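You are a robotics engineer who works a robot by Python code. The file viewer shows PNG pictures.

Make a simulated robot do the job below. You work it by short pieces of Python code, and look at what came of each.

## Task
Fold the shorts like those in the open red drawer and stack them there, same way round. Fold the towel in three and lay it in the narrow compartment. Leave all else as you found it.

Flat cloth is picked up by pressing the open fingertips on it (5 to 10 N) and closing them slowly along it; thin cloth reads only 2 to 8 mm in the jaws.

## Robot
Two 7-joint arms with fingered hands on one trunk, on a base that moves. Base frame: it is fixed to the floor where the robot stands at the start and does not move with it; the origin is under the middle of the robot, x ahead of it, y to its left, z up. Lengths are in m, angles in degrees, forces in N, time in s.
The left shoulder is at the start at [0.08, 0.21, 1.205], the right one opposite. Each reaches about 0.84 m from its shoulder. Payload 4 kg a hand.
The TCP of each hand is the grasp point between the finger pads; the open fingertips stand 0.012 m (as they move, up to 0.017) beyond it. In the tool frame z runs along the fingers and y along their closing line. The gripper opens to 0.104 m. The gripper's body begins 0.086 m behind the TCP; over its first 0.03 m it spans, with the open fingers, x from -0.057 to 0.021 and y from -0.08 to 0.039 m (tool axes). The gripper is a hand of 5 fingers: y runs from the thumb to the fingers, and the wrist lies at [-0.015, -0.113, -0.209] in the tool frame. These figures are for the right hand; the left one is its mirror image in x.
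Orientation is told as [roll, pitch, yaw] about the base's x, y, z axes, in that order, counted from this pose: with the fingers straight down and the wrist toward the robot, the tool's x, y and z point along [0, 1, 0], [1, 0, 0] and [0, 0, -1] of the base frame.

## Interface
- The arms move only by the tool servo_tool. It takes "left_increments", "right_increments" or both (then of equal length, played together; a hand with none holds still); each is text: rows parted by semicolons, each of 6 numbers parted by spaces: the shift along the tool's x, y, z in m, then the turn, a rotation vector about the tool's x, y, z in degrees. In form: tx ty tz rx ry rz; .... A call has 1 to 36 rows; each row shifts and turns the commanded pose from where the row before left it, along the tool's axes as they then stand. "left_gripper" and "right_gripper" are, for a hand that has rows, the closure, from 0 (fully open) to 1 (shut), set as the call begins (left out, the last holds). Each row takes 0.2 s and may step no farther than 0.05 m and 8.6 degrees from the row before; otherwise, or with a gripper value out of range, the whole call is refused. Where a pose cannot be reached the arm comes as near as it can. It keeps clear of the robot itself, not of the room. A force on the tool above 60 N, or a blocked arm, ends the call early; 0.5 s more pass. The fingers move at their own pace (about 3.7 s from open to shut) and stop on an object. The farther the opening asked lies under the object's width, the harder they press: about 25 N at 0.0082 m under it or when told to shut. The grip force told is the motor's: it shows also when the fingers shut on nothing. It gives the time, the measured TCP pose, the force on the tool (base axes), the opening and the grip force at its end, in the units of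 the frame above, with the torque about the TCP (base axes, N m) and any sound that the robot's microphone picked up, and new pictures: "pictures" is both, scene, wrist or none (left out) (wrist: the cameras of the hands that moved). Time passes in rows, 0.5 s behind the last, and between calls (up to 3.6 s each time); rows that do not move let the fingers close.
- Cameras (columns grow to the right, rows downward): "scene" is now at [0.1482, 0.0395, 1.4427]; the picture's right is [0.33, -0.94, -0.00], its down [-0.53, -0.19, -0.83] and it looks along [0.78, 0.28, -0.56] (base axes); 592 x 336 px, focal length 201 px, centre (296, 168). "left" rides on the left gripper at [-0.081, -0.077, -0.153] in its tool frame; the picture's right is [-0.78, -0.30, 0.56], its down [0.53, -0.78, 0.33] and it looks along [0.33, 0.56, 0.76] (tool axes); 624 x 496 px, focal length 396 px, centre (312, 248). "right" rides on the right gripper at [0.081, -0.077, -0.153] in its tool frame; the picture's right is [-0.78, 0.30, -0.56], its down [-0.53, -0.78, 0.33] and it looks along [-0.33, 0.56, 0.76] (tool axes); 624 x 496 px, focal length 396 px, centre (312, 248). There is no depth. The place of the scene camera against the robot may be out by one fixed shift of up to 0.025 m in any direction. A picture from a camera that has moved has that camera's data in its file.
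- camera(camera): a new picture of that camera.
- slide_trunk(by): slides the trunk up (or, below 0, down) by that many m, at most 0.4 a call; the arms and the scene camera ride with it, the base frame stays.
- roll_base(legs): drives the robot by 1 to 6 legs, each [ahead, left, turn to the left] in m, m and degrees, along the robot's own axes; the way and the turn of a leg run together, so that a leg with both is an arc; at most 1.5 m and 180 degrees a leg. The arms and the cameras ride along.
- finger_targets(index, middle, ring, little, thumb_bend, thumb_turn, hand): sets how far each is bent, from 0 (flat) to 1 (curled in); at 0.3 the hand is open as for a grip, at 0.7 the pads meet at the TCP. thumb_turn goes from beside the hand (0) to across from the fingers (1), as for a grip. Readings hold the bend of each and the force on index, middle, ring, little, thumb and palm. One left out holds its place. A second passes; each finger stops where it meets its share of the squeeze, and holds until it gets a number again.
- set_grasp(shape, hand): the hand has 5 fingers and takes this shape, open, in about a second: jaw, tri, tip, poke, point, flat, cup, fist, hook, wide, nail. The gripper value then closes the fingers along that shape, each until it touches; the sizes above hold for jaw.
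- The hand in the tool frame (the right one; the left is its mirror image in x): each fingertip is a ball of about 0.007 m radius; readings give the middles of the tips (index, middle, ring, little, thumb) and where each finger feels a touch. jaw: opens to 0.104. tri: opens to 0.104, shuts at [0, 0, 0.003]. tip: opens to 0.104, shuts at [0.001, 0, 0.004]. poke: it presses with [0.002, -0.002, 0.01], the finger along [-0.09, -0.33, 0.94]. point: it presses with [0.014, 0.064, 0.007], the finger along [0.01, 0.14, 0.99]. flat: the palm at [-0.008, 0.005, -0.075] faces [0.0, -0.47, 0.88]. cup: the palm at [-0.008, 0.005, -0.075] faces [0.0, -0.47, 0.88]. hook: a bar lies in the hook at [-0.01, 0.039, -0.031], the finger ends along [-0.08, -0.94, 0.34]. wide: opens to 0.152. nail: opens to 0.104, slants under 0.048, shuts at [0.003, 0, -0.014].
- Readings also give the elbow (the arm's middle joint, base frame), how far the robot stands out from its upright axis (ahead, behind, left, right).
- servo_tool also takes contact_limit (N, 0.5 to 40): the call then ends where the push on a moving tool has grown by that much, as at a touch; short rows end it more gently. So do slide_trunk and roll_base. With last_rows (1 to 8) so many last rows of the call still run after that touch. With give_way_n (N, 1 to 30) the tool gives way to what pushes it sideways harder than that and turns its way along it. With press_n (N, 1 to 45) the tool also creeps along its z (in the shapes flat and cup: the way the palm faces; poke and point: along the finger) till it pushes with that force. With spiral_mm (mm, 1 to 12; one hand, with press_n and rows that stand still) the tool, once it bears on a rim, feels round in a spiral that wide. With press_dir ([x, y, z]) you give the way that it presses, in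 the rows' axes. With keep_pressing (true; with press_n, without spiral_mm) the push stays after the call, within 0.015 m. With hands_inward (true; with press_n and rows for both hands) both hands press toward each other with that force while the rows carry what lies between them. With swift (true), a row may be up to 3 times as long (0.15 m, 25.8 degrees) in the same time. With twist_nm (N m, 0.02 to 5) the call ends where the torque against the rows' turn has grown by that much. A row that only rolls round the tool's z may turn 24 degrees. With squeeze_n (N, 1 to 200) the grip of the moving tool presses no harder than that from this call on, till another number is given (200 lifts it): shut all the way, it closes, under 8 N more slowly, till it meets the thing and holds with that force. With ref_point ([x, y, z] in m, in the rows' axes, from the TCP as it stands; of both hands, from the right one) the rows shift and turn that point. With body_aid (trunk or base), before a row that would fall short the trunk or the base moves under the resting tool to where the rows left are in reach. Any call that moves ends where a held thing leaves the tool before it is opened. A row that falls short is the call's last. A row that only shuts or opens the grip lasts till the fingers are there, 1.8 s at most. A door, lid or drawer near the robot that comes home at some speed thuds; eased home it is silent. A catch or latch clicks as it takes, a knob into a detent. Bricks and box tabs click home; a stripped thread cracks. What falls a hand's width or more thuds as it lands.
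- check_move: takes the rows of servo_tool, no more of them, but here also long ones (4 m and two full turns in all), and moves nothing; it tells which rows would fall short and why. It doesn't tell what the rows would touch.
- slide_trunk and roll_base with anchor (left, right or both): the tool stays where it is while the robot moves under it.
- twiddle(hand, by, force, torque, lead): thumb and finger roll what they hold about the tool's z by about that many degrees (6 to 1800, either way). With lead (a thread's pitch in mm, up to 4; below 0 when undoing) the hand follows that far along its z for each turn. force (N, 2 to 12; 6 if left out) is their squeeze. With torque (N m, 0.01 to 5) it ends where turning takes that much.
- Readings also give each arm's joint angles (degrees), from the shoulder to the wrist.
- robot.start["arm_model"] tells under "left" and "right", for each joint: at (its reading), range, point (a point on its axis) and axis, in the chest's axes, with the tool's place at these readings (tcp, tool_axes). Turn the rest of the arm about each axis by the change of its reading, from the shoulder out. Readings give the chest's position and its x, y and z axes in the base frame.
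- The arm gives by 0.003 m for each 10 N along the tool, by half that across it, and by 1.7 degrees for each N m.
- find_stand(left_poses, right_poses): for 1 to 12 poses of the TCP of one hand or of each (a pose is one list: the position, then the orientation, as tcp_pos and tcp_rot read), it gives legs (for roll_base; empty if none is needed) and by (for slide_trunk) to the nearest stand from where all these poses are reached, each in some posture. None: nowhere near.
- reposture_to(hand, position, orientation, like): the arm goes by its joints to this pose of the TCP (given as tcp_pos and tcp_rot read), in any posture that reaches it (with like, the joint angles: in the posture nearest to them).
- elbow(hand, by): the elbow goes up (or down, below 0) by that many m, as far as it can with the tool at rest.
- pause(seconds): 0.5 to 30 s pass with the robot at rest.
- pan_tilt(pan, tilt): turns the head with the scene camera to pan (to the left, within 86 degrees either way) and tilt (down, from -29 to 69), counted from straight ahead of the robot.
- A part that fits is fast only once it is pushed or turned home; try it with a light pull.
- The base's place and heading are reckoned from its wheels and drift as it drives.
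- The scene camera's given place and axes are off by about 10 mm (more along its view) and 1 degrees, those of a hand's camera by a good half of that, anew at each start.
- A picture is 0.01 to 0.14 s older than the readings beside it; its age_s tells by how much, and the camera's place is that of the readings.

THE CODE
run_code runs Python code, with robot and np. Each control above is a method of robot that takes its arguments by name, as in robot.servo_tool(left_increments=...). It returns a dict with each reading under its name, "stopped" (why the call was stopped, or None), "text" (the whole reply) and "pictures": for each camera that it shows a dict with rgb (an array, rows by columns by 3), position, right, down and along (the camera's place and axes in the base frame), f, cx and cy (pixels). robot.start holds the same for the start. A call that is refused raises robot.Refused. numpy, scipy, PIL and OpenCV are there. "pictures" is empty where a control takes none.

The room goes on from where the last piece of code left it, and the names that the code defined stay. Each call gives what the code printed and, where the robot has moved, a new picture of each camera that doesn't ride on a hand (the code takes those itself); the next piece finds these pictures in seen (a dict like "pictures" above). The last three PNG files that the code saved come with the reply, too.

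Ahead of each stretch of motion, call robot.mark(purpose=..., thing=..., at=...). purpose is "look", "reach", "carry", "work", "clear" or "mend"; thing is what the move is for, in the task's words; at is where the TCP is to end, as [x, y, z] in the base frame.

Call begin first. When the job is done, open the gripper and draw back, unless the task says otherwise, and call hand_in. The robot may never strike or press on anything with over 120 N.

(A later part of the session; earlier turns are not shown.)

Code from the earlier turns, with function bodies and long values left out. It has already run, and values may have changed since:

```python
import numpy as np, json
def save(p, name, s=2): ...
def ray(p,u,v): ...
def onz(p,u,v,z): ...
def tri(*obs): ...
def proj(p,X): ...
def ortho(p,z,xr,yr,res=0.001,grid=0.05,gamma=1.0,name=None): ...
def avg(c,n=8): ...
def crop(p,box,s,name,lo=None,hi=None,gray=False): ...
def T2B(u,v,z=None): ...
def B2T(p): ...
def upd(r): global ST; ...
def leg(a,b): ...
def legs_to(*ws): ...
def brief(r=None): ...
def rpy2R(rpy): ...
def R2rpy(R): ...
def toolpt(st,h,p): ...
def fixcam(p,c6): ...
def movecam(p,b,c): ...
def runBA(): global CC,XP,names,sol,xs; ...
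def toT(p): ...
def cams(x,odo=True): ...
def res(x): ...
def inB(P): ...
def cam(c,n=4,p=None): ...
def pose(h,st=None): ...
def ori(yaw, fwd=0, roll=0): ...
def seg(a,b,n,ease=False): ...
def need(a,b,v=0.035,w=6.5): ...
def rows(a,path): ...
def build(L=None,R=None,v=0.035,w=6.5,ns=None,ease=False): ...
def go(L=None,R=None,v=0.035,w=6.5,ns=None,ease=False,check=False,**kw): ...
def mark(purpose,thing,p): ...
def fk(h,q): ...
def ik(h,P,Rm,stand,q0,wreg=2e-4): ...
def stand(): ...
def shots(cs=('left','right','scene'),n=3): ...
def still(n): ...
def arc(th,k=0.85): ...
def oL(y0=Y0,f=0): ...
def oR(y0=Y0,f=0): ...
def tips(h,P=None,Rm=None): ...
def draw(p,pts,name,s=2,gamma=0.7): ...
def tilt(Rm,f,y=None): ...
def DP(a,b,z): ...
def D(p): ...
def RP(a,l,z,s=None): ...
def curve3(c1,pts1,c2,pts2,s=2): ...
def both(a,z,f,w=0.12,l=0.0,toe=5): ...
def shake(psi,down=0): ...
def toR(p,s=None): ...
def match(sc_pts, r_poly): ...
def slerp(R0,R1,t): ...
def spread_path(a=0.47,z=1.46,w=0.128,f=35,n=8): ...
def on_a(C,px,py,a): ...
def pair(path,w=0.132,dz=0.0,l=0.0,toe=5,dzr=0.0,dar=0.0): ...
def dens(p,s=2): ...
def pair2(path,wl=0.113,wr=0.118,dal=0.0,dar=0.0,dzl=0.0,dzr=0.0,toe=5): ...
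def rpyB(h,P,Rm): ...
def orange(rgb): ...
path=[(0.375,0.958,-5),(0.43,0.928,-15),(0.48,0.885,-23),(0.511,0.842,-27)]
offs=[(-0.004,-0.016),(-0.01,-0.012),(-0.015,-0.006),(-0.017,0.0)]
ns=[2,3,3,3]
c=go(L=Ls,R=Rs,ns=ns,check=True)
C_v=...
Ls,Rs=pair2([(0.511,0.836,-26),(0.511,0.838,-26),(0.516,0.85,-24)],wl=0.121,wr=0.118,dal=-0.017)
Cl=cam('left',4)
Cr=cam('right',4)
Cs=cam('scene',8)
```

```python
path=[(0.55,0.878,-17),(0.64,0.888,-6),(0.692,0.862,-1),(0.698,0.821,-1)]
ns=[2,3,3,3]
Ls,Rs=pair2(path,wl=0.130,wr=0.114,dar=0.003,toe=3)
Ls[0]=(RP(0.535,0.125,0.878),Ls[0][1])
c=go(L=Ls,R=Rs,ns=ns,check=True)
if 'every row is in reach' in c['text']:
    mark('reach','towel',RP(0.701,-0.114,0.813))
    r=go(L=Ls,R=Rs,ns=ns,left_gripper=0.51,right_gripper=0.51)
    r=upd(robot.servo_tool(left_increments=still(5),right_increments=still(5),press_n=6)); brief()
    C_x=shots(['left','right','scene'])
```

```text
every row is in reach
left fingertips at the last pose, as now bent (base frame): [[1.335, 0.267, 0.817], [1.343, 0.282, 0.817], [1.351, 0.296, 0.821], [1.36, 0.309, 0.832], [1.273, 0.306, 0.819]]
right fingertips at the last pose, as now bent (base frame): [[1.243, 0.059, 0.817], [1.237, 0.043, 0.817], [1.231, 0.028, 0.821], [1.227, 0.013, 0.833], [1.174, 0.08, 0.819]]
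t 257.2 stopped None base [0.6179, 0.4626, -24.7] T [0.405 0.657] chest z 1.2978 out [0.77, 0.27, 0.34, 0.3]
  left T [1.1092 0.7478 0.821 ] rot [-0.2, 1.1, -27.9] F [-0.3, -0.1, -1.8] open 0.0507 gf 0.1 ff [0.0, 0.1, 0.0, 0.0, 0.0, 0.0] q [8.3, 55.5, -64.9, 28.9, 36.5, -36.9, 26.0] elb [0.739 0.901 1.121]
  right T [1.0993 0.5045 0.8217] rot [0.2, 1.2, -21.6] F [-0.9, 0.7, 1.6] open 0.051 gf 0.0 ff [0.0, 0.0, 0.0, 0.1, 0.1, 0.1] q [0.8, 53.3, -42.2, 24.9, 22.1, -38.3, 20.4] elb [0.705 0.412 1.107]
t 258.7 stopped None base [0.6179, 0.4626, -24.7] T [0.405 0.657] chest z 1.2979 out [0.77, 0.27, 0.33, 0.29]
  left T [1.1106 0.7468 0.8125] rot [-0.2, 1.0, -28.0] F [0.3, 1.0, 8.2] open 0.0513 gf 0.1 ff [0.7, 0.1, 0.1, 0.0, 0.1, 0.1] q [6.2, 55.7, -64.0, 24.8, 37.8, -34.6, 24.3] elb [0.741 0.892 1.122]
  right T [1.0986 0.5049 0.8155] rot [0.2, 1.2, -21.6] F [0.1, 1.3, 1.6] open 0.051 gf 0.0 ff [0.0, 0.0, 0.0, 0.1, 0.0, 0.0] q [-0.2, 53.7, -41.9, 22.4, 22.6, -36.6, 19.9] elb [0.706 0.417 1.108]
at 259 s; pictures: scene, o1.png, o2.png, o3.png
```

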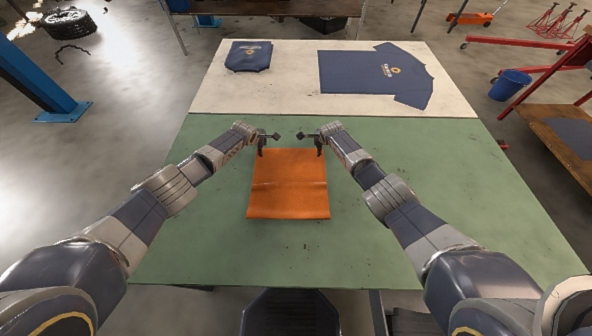

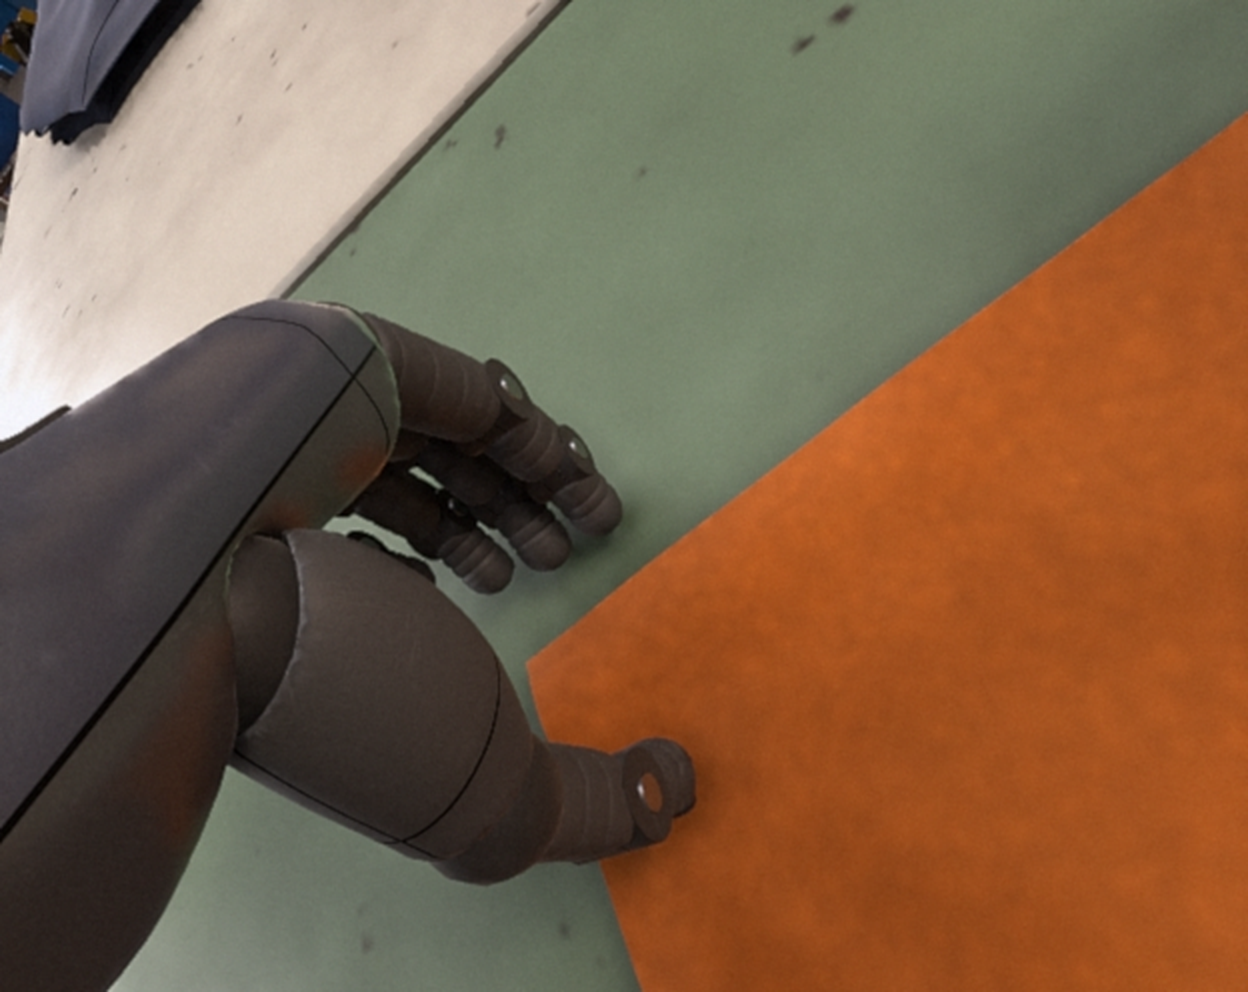

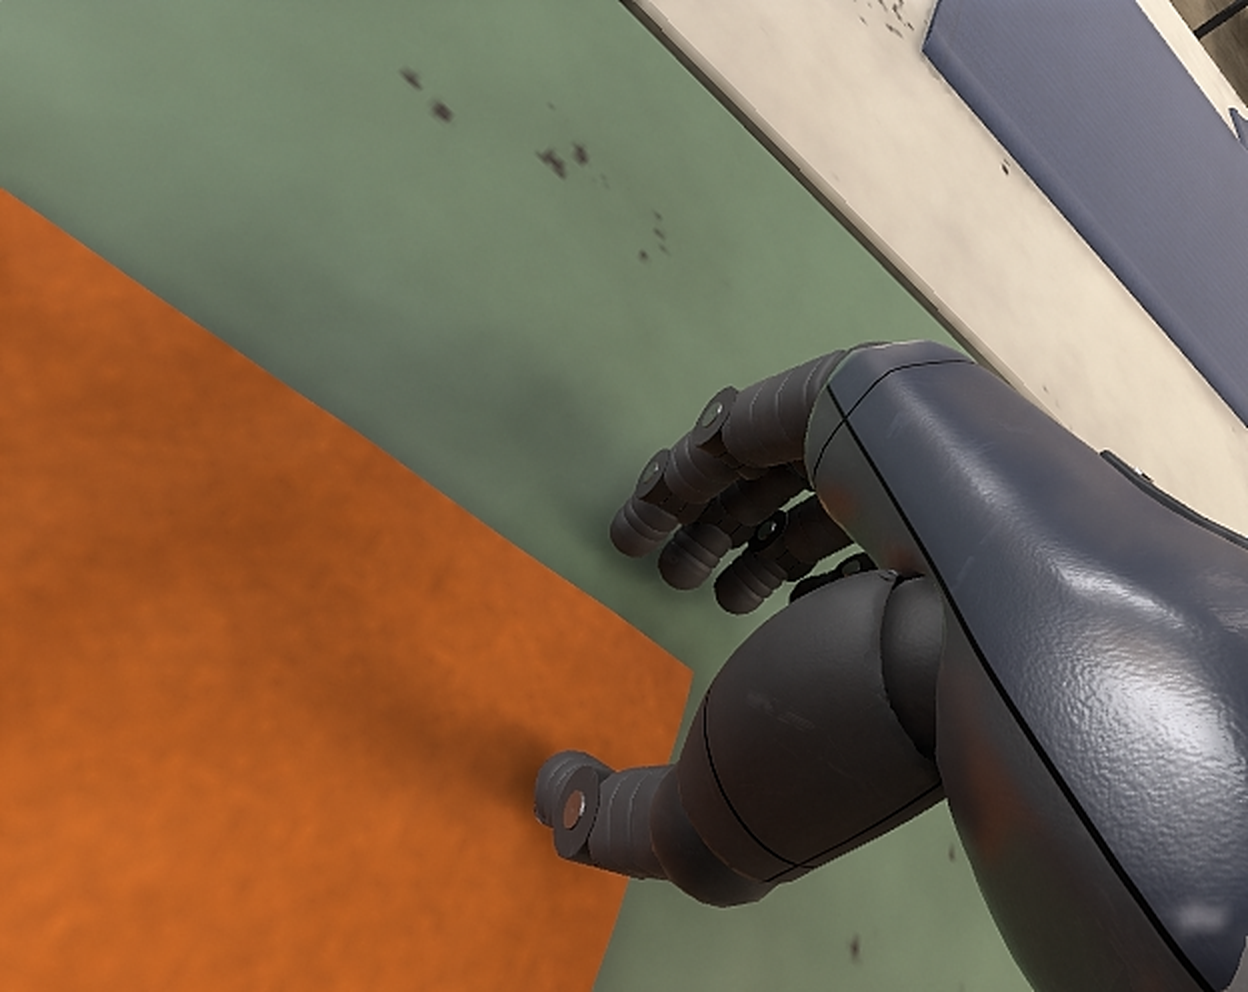

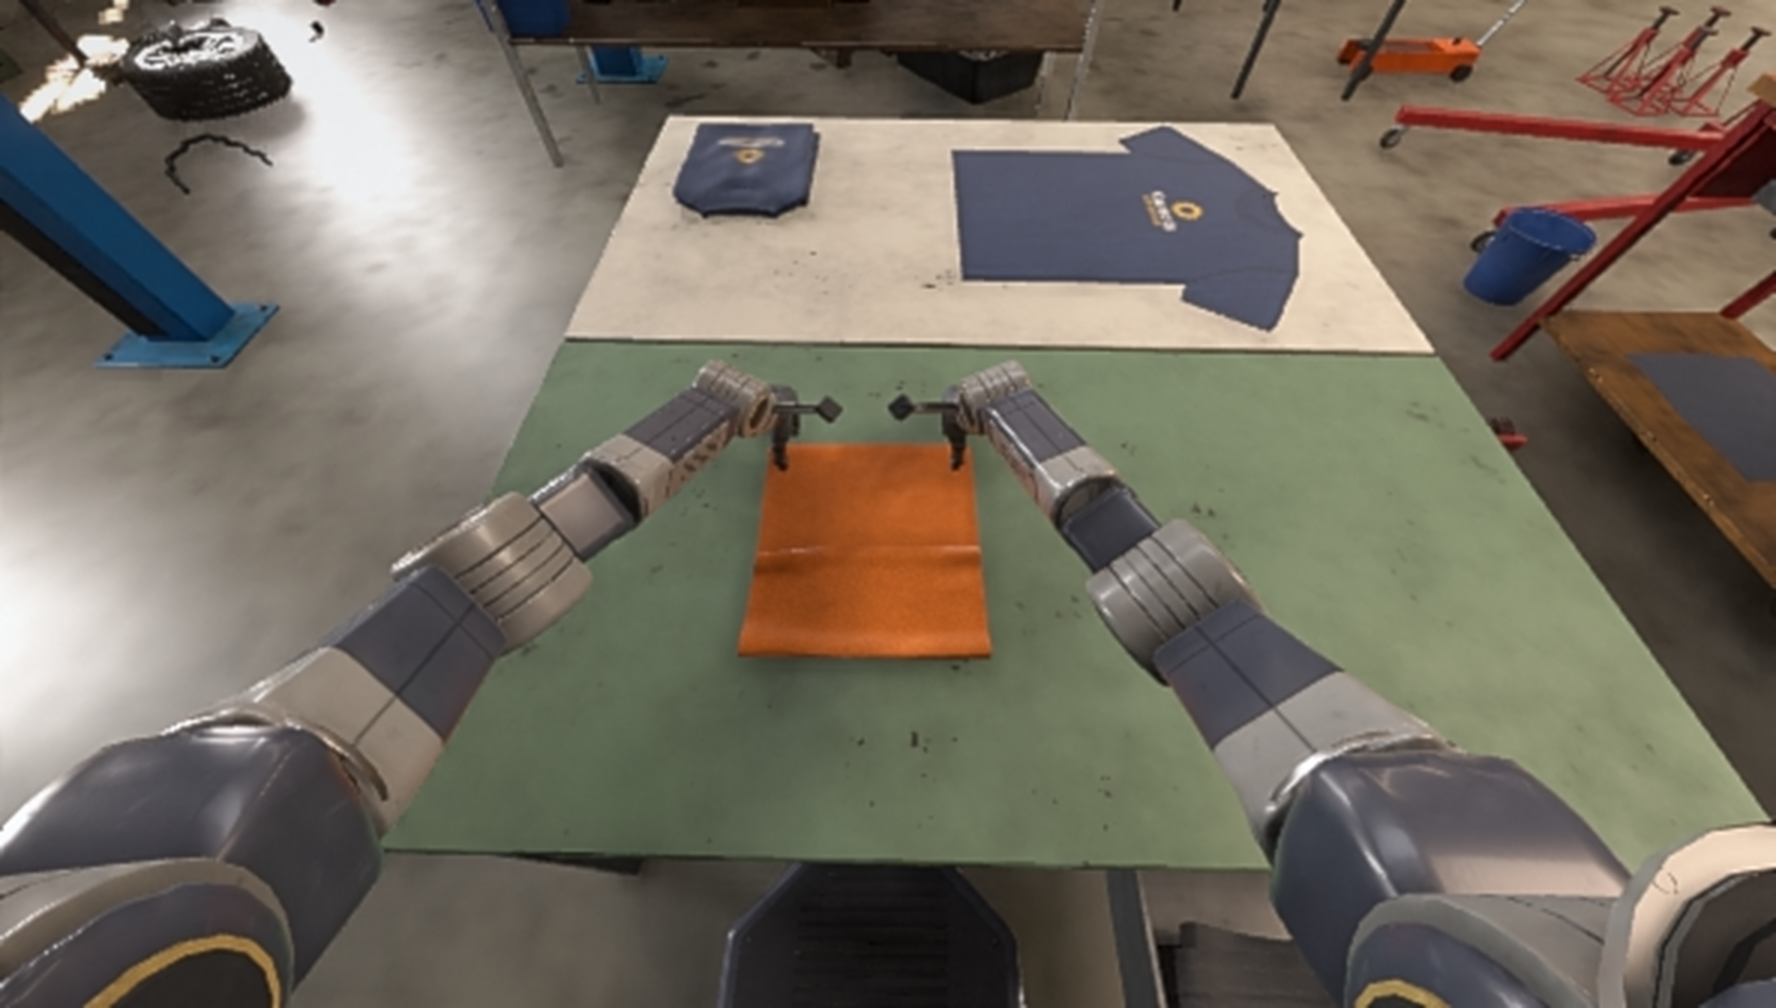

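```python
mark('reach','towel',RP(0.701,-0.114,0.813))
r=upd(robot.servo_tool(left_increments=still(3),right_increments=still(3),press_n=6.5)); brief()
r=upd(robot.servo_tool(left_increments=still(9),right_increments=still(9),press_n=6.5,left_gripper=1,right_gripper=1)); brief()
C_y=shots(['left','right'])
```

```text
t 259.6 stopped None base [0.6179, 0.4626, -24.7] T [0.405 0.657] chest z 1.2979 out [0.77, 0.27, 0.33, 0.29]
  left T [1.1099 0.7473 0.8127] rot [-0.2, 1.2, -28.0] F [0.0, 0.5, 5.8] open 0.0513 gf 0.0 ff [0.7, 0.0, 0.1, 0.1, 0.1, 0.0] q [6.3, 55.7, -63.9, 24.9, 37.9, -34.8, 24.1] elb [0.741 0.893 1.122]
  right T [1.099  0.5052 0.8136] rot [0.2, 1.1, -21.6] F [0.5, -0.5, 4.2] open 0.0513 gf 0.1 ff [0.0, 0.0, 0.0, 0.0, 0.1, 0.0] q [-0.6, 53.9, -41.7, 21.4, 22.9, -36.0, 19.6] elb [0.707 0.418 1.109]
t 263.9 stopped None base [0.6179, 0.4626, -24.7] T [0.405 0.657] chest z 1.2979 out [0.74, 0.27, 0.33, 0.29]
  left T [1.1101 0.7469 0.8133] rot [-0.2, 0.9, -28.0] F [0.2, 0.3, 6.1] open 0.0 gf 25.1 ff [0.0, 0.1, 0.0, 0.1, 0.1, 0.1] q [6.2, 55.7, -63.9, 25.0, 37.7, -34.6, 24.3] elb [0.741 0.892 1.121]
  right T [1.0994 0.5057 0.8143] rot [0.2, 1.0, -21.5] F [-0.6, 1.2, 7.9] open 0.0 gf 24.6 ff [0.0, 0.0, 0.1, 0.0, 0.0, 0.1] q [-0.8, 54.1, -41.5, 21.0, 22.9, -35.8, 19.5] elb [0.708 0.419 1.11 ]
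at 264 s; pictures: scene, o1.png, o2.png
```

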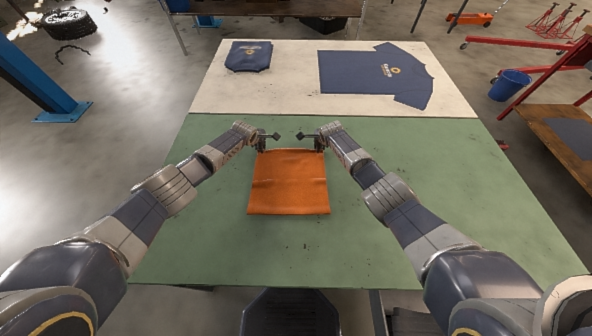

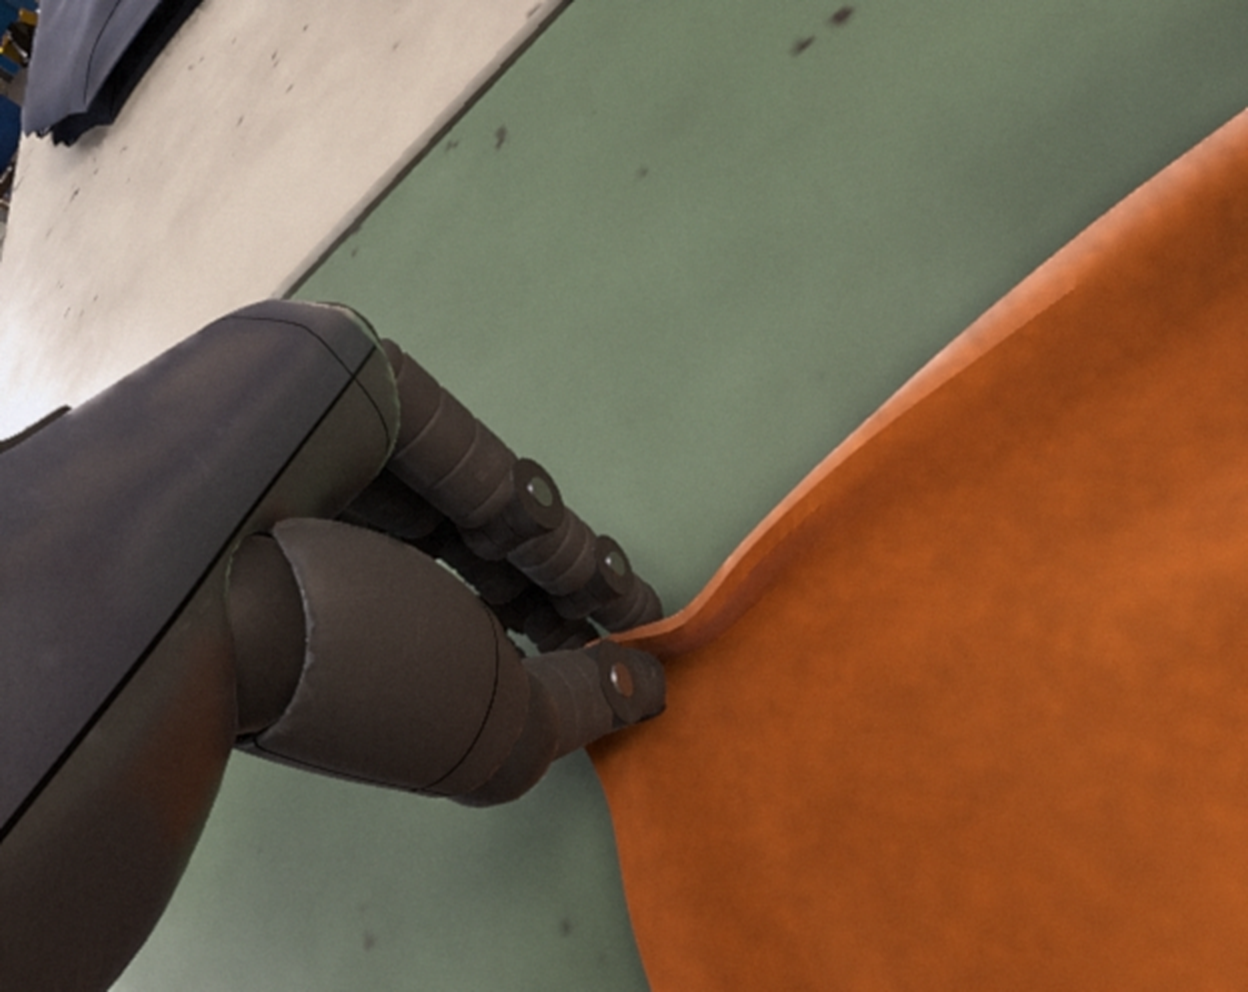

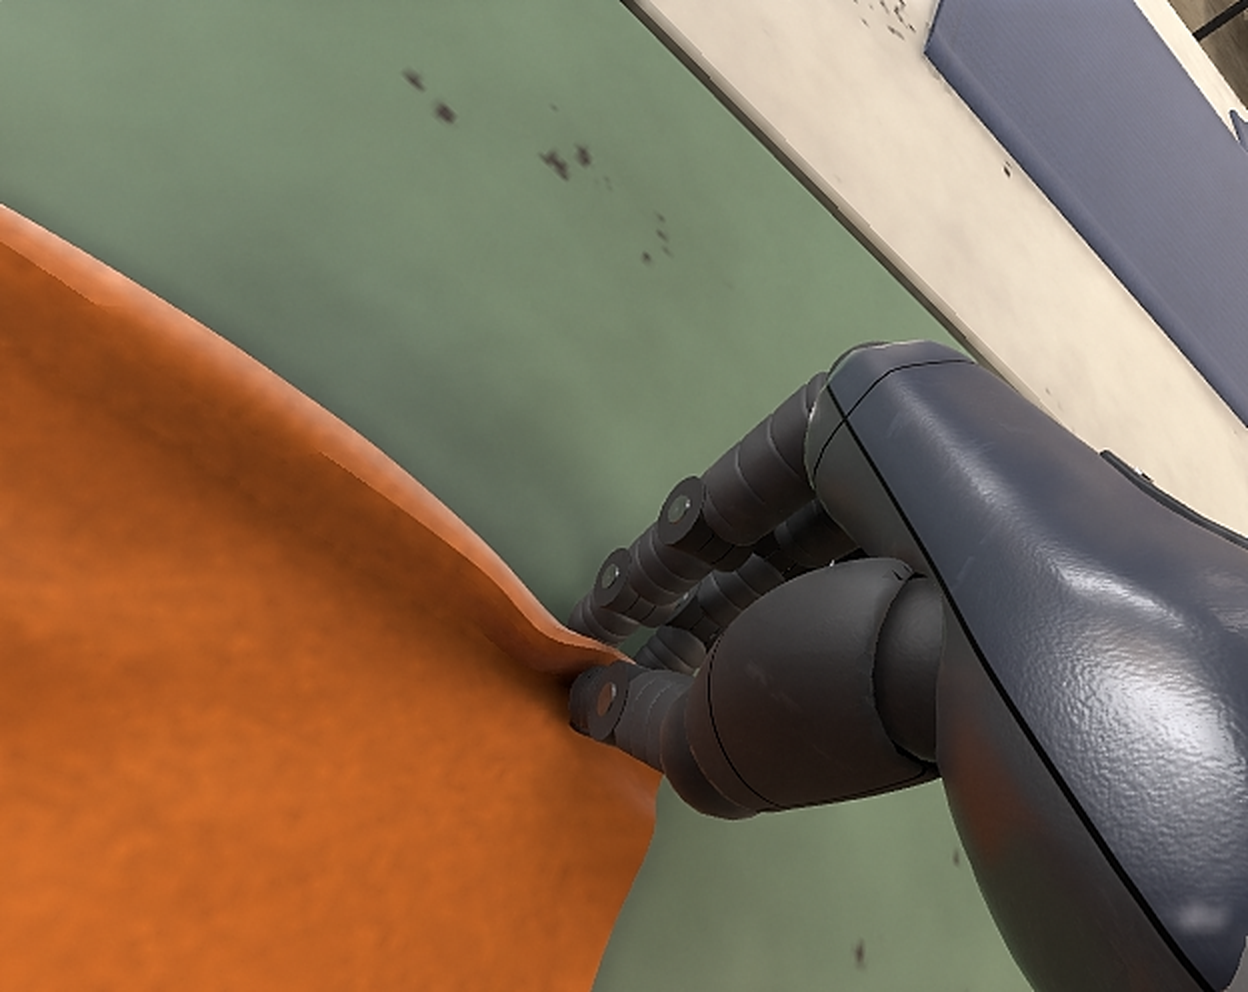

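```python
Cs=cam('scene',6)
m=orange(Cs['rgb']); col=m[150:240,270:310].mean(1); yb=150+np.where(col>0.5)[0].max()+1
print('near fold',toR(onz(Cs,290,yb,0.808)))
path=[(0.686,0.857,3),(0.64,0.903,10),(0.57,0.923,18),(0.50,0.903,25),(0.457,0.872,29),(0.44,0.852,30)]
ns=[3,3,3,3,2,2]
Ls,Rs=pair2(path,wl=0.130,wr=0.114,dar=0.002,toe=3)
c=go(L=Ls,R=Rs,ns=ns,check=True)
if 'every row is in reach' in c['text']:
    mark('work','towel',Rs[-1][0])
    r=go(L=Ls,R=Rs,ns=ns)
    C_z=shots(['left','right','scene'])
```

```text
near fold [ 0.398 -0.     0.808]
every row is in reach
left fingertips at the last pose, as now bent (base frame): [[1.071, 0.39, 0.844], [1.08, 0.405, 0.844], [1.083, 0.421, 0.848], [1.086, 0.437, 0.86], [1.063, 0.401, 0.837]]
right fingertips at the last pose, as now bent (base frame): [[0.978, 0.179, 0.846], [0.97, 0.161, 0.845], [0.96, 0.149, 0.848], [0.951, 0.137, 0.861], [0.963, 0.177, 0.839]]
t 268.3 stopped None base [0.6179, 0.4626, -24.7] T [0.405 0.657] chest z 1.2978 out [0.47, 0.27, 0.47, 0.3]
  left T [0.8516 0.7612 0.847 ] rot [1.6, -30.0, -27.9] F [-0.3, -1.3, -0.8] open 0.0 gf 25.6 ff [0.1, 0.0, 0.1, 0.0, 0.1, 0.1] q [83.3, 35.4, -144.3, 97.6, -55.4, -52.4, 98.0] elb [0.521 1.049 1.063]
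  right T [0.8402 0.5182 0.8483] rot [-1.9, -29.8, -21.1] F [-0.4, 0.5, 1.3] open 0.0 gf 24.8 ff [0.1, 0.1, 0.1, 0.0, 0.0, 0.0] q [29.6, -26.7, -31.4, 96.9, -20.0, -7.3, 4.4] elb [0.343 0.516 1.038]
at 268 s; pictures: scene, o1.png, o2.png, o3.png
```

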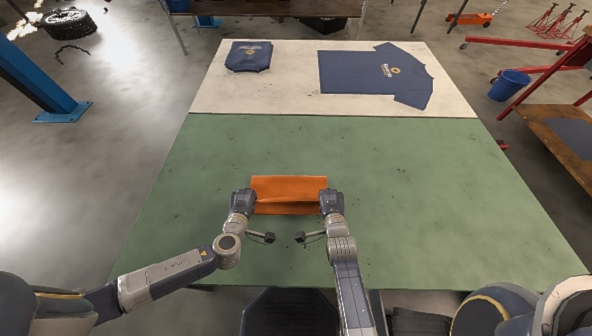

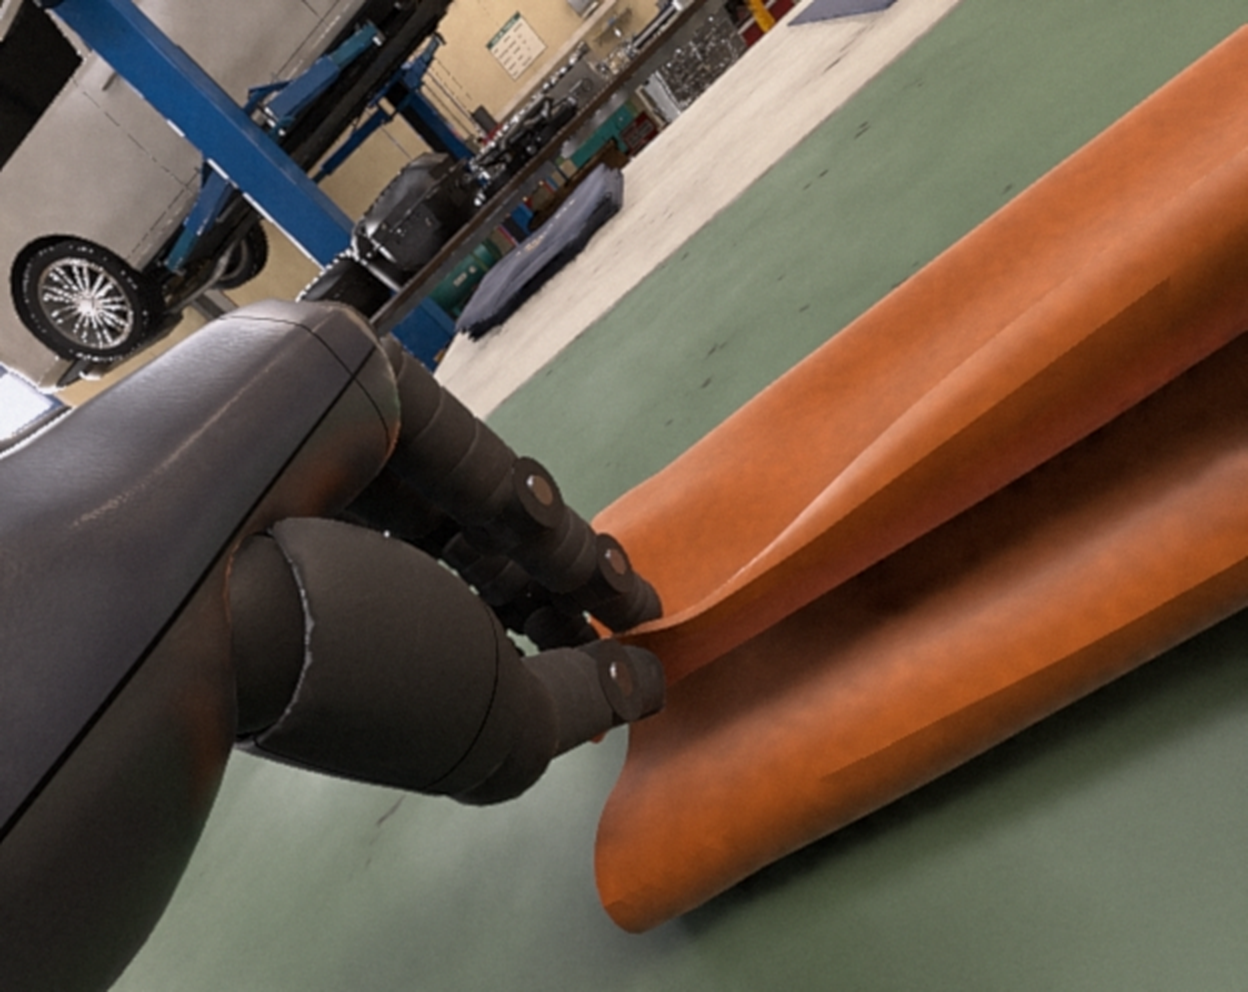

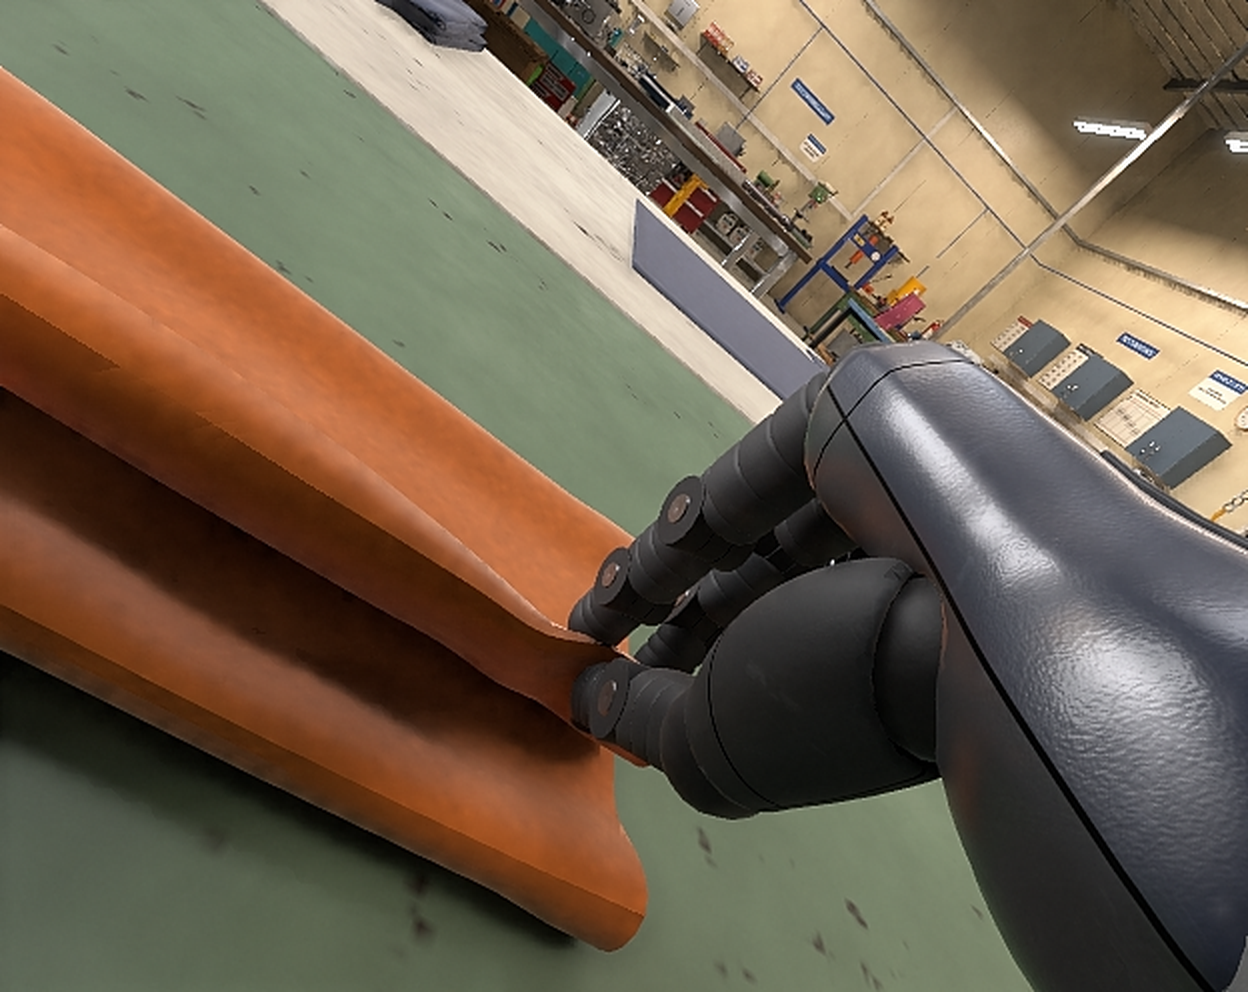

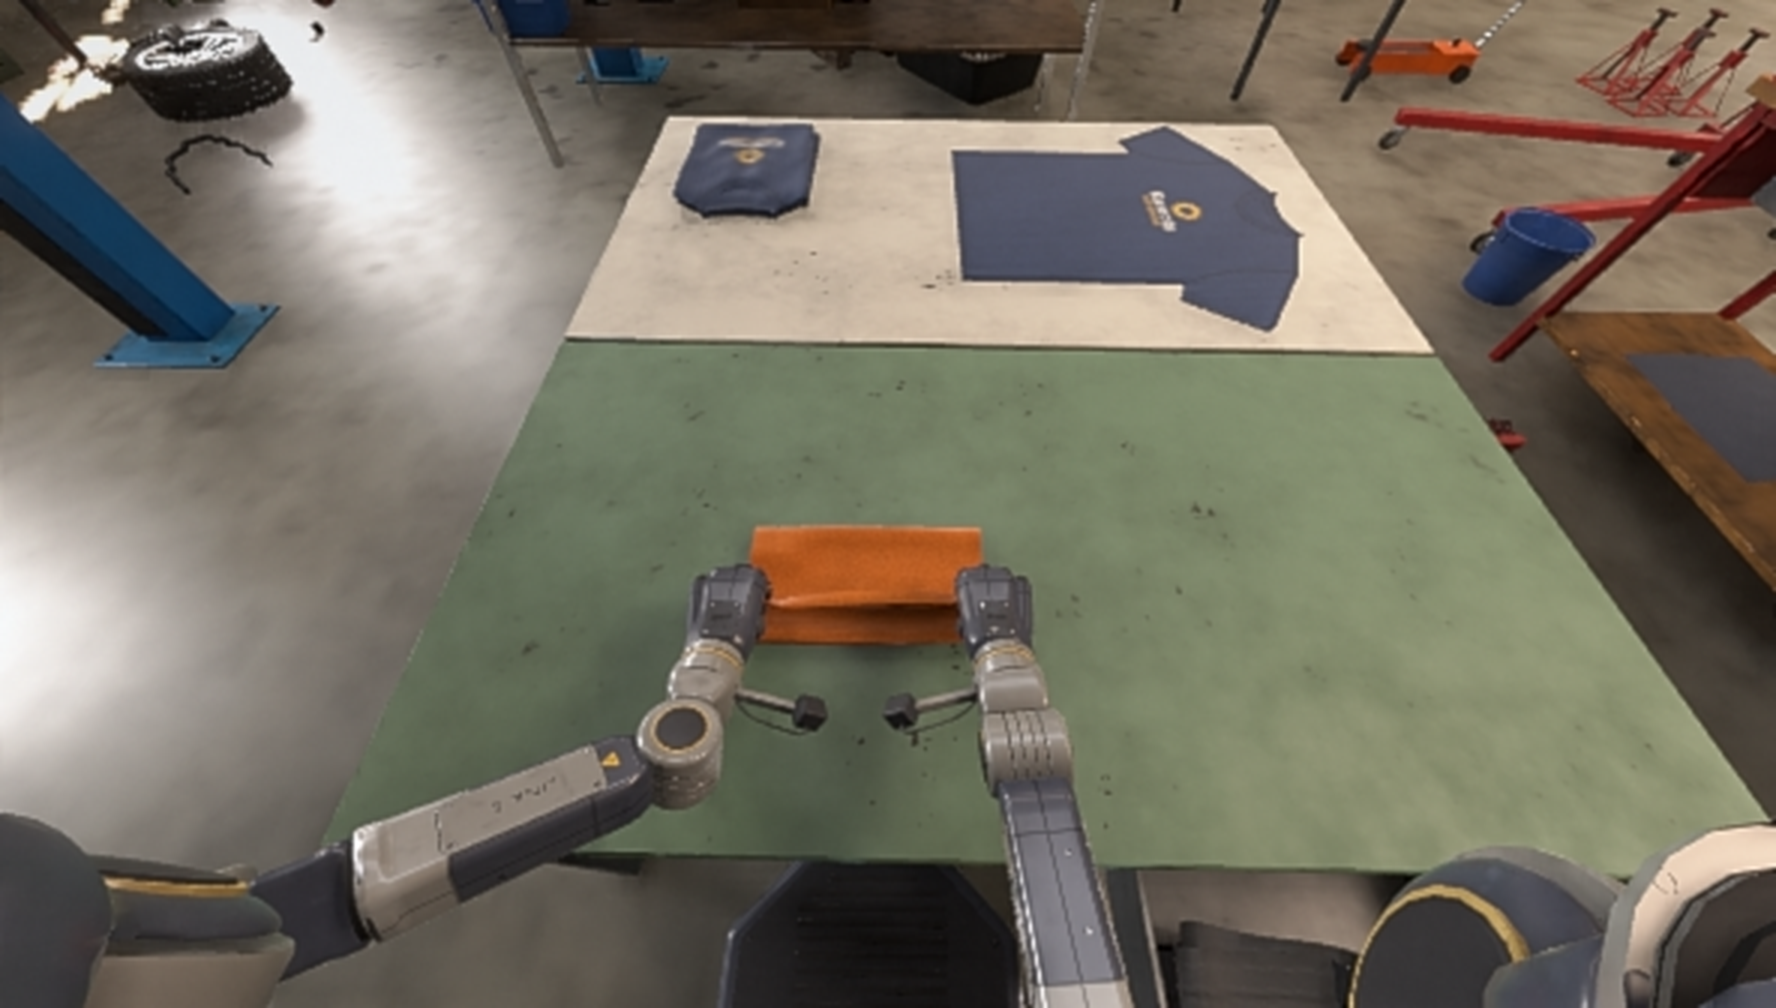

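```python
Cl,Cr,Cs=C_z['left'],C_z['right'],C_z['scene']
for z in (0.812,0.822):
    print('far fold',z,[toR(onz(Cs,x/3,y/3,z)) for x,y in [(755,527),(865,526),(980,528)]])
print('near',[toR(onz(Cs,x/3,y/3,0.808)) for x,y in [(770,642),(865,644),(950,642)]])
print('near L',[toR(onz(Cl,x/2,y/2,0.805)) for x,y in [(640,932),(900,800),(1247,608)]])
print('near R',[toR(onz(Cr,x/2,y/2,0.805)) for x,y in [(612,950),(300,797),(0,650)]])
# far silhouette: intersect tangent planes of scene and wrist cameras
for (x,y) in [(800,370),(1000,210),(1247,28)]:
    print([toR(onz(Cl,x/2,y/2,z)) for z in (0.825,0.835)])
print(toR(pose('left')[0]),toR(pose('right')[0]))
```

```text
far fold 0.812 [array([0.56 , 0.159, 0.812]), array([0.563, 0.011, 0.812]), array([ 0.562, -0.144,  0.812])]
far fold 0.822 [array([0.553, 0.156, 0.822]), array([0.557, 0.01 , 0.822]), array([ 0.555, -0.142,  0.822])]
near [array([0.4  , 0.12 , 0.808]), array([0.399, 0.006, 0.808]), array([ 0.402, -0.096,  0.808])]
near L [array([0.398, 0.156, 0.805]), array([0.396, 0.092, 0.805]), array([0.397, 0.026, 0.805])]
near R [array([ 0.405, -0.148,  0.805]), array([ 0.402, -0.069,  0.805]), array([ 0.4  , -0.013,  0.805])]
[array([0.538, 0.064, 0.825]), array([0.515, 0.063, 0.835])]
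[array([ 0.541, -0.009,  0.825]), array([ 0.518, -0.004,  0.835])]
[array([ 0.537, -0.08 ,  0.825]), array([ 0.514, -0.068,  0.835])]
[0.44  0.129 0.847] [ 0.442 -0.114  0.848]
at 268 s; pictures: none, as the robot has not moved
```

```python
Ls,Rs=pair2([(0.438,0.851,30),(0.434,0.856,29),(0.422,0.872,26)],wl=0.130,wr=0.114,dar=0.002,toe=3)
mark('clear','towel',Rs[-1][0])
r=go(L=Ls,R=Rs,ns=[3,3,3],left_gripper=0.42,right_gripper=0.42)
C_1=shots(['left','right','scene'])
```

```text
t 270.7 stopped None base [0.6179, 0.4626, -24.7] T [0.405 0.657] chest z 1.2978 out [0.47, 0.27, 0.48, 0.3]
  left T [0.8331 0.763  0.872 ] rot [1.4, -26.0, -27.9] F [1.6, -0.3, -1.6] open 0.0585 gf 0.1 ff [0.1, 0.1, 0.1, 0.1, 0.0, 0.0] q [84.2, 38.8, -145.0, 106.5, -46.0, -55.9, 89.9] elb [0.52  1.062 1.074]
  right T [0.8214 0.5198 0.8726] rot [-1.1, -26.1, -21.7] F [0.0, 0.3, 0.8] open 0.0615 gf 0.1 ff [0.1, 0.1, 0.0, 0.0, 0.0, 0.0] q [25.7, -29.5, -29.9, 105.5, -18.6, -16.6, 3.5] elb [0.328 0.513 1.045]
at 271 s; pictures: scene, o1.png, o2.png, o3.png
```

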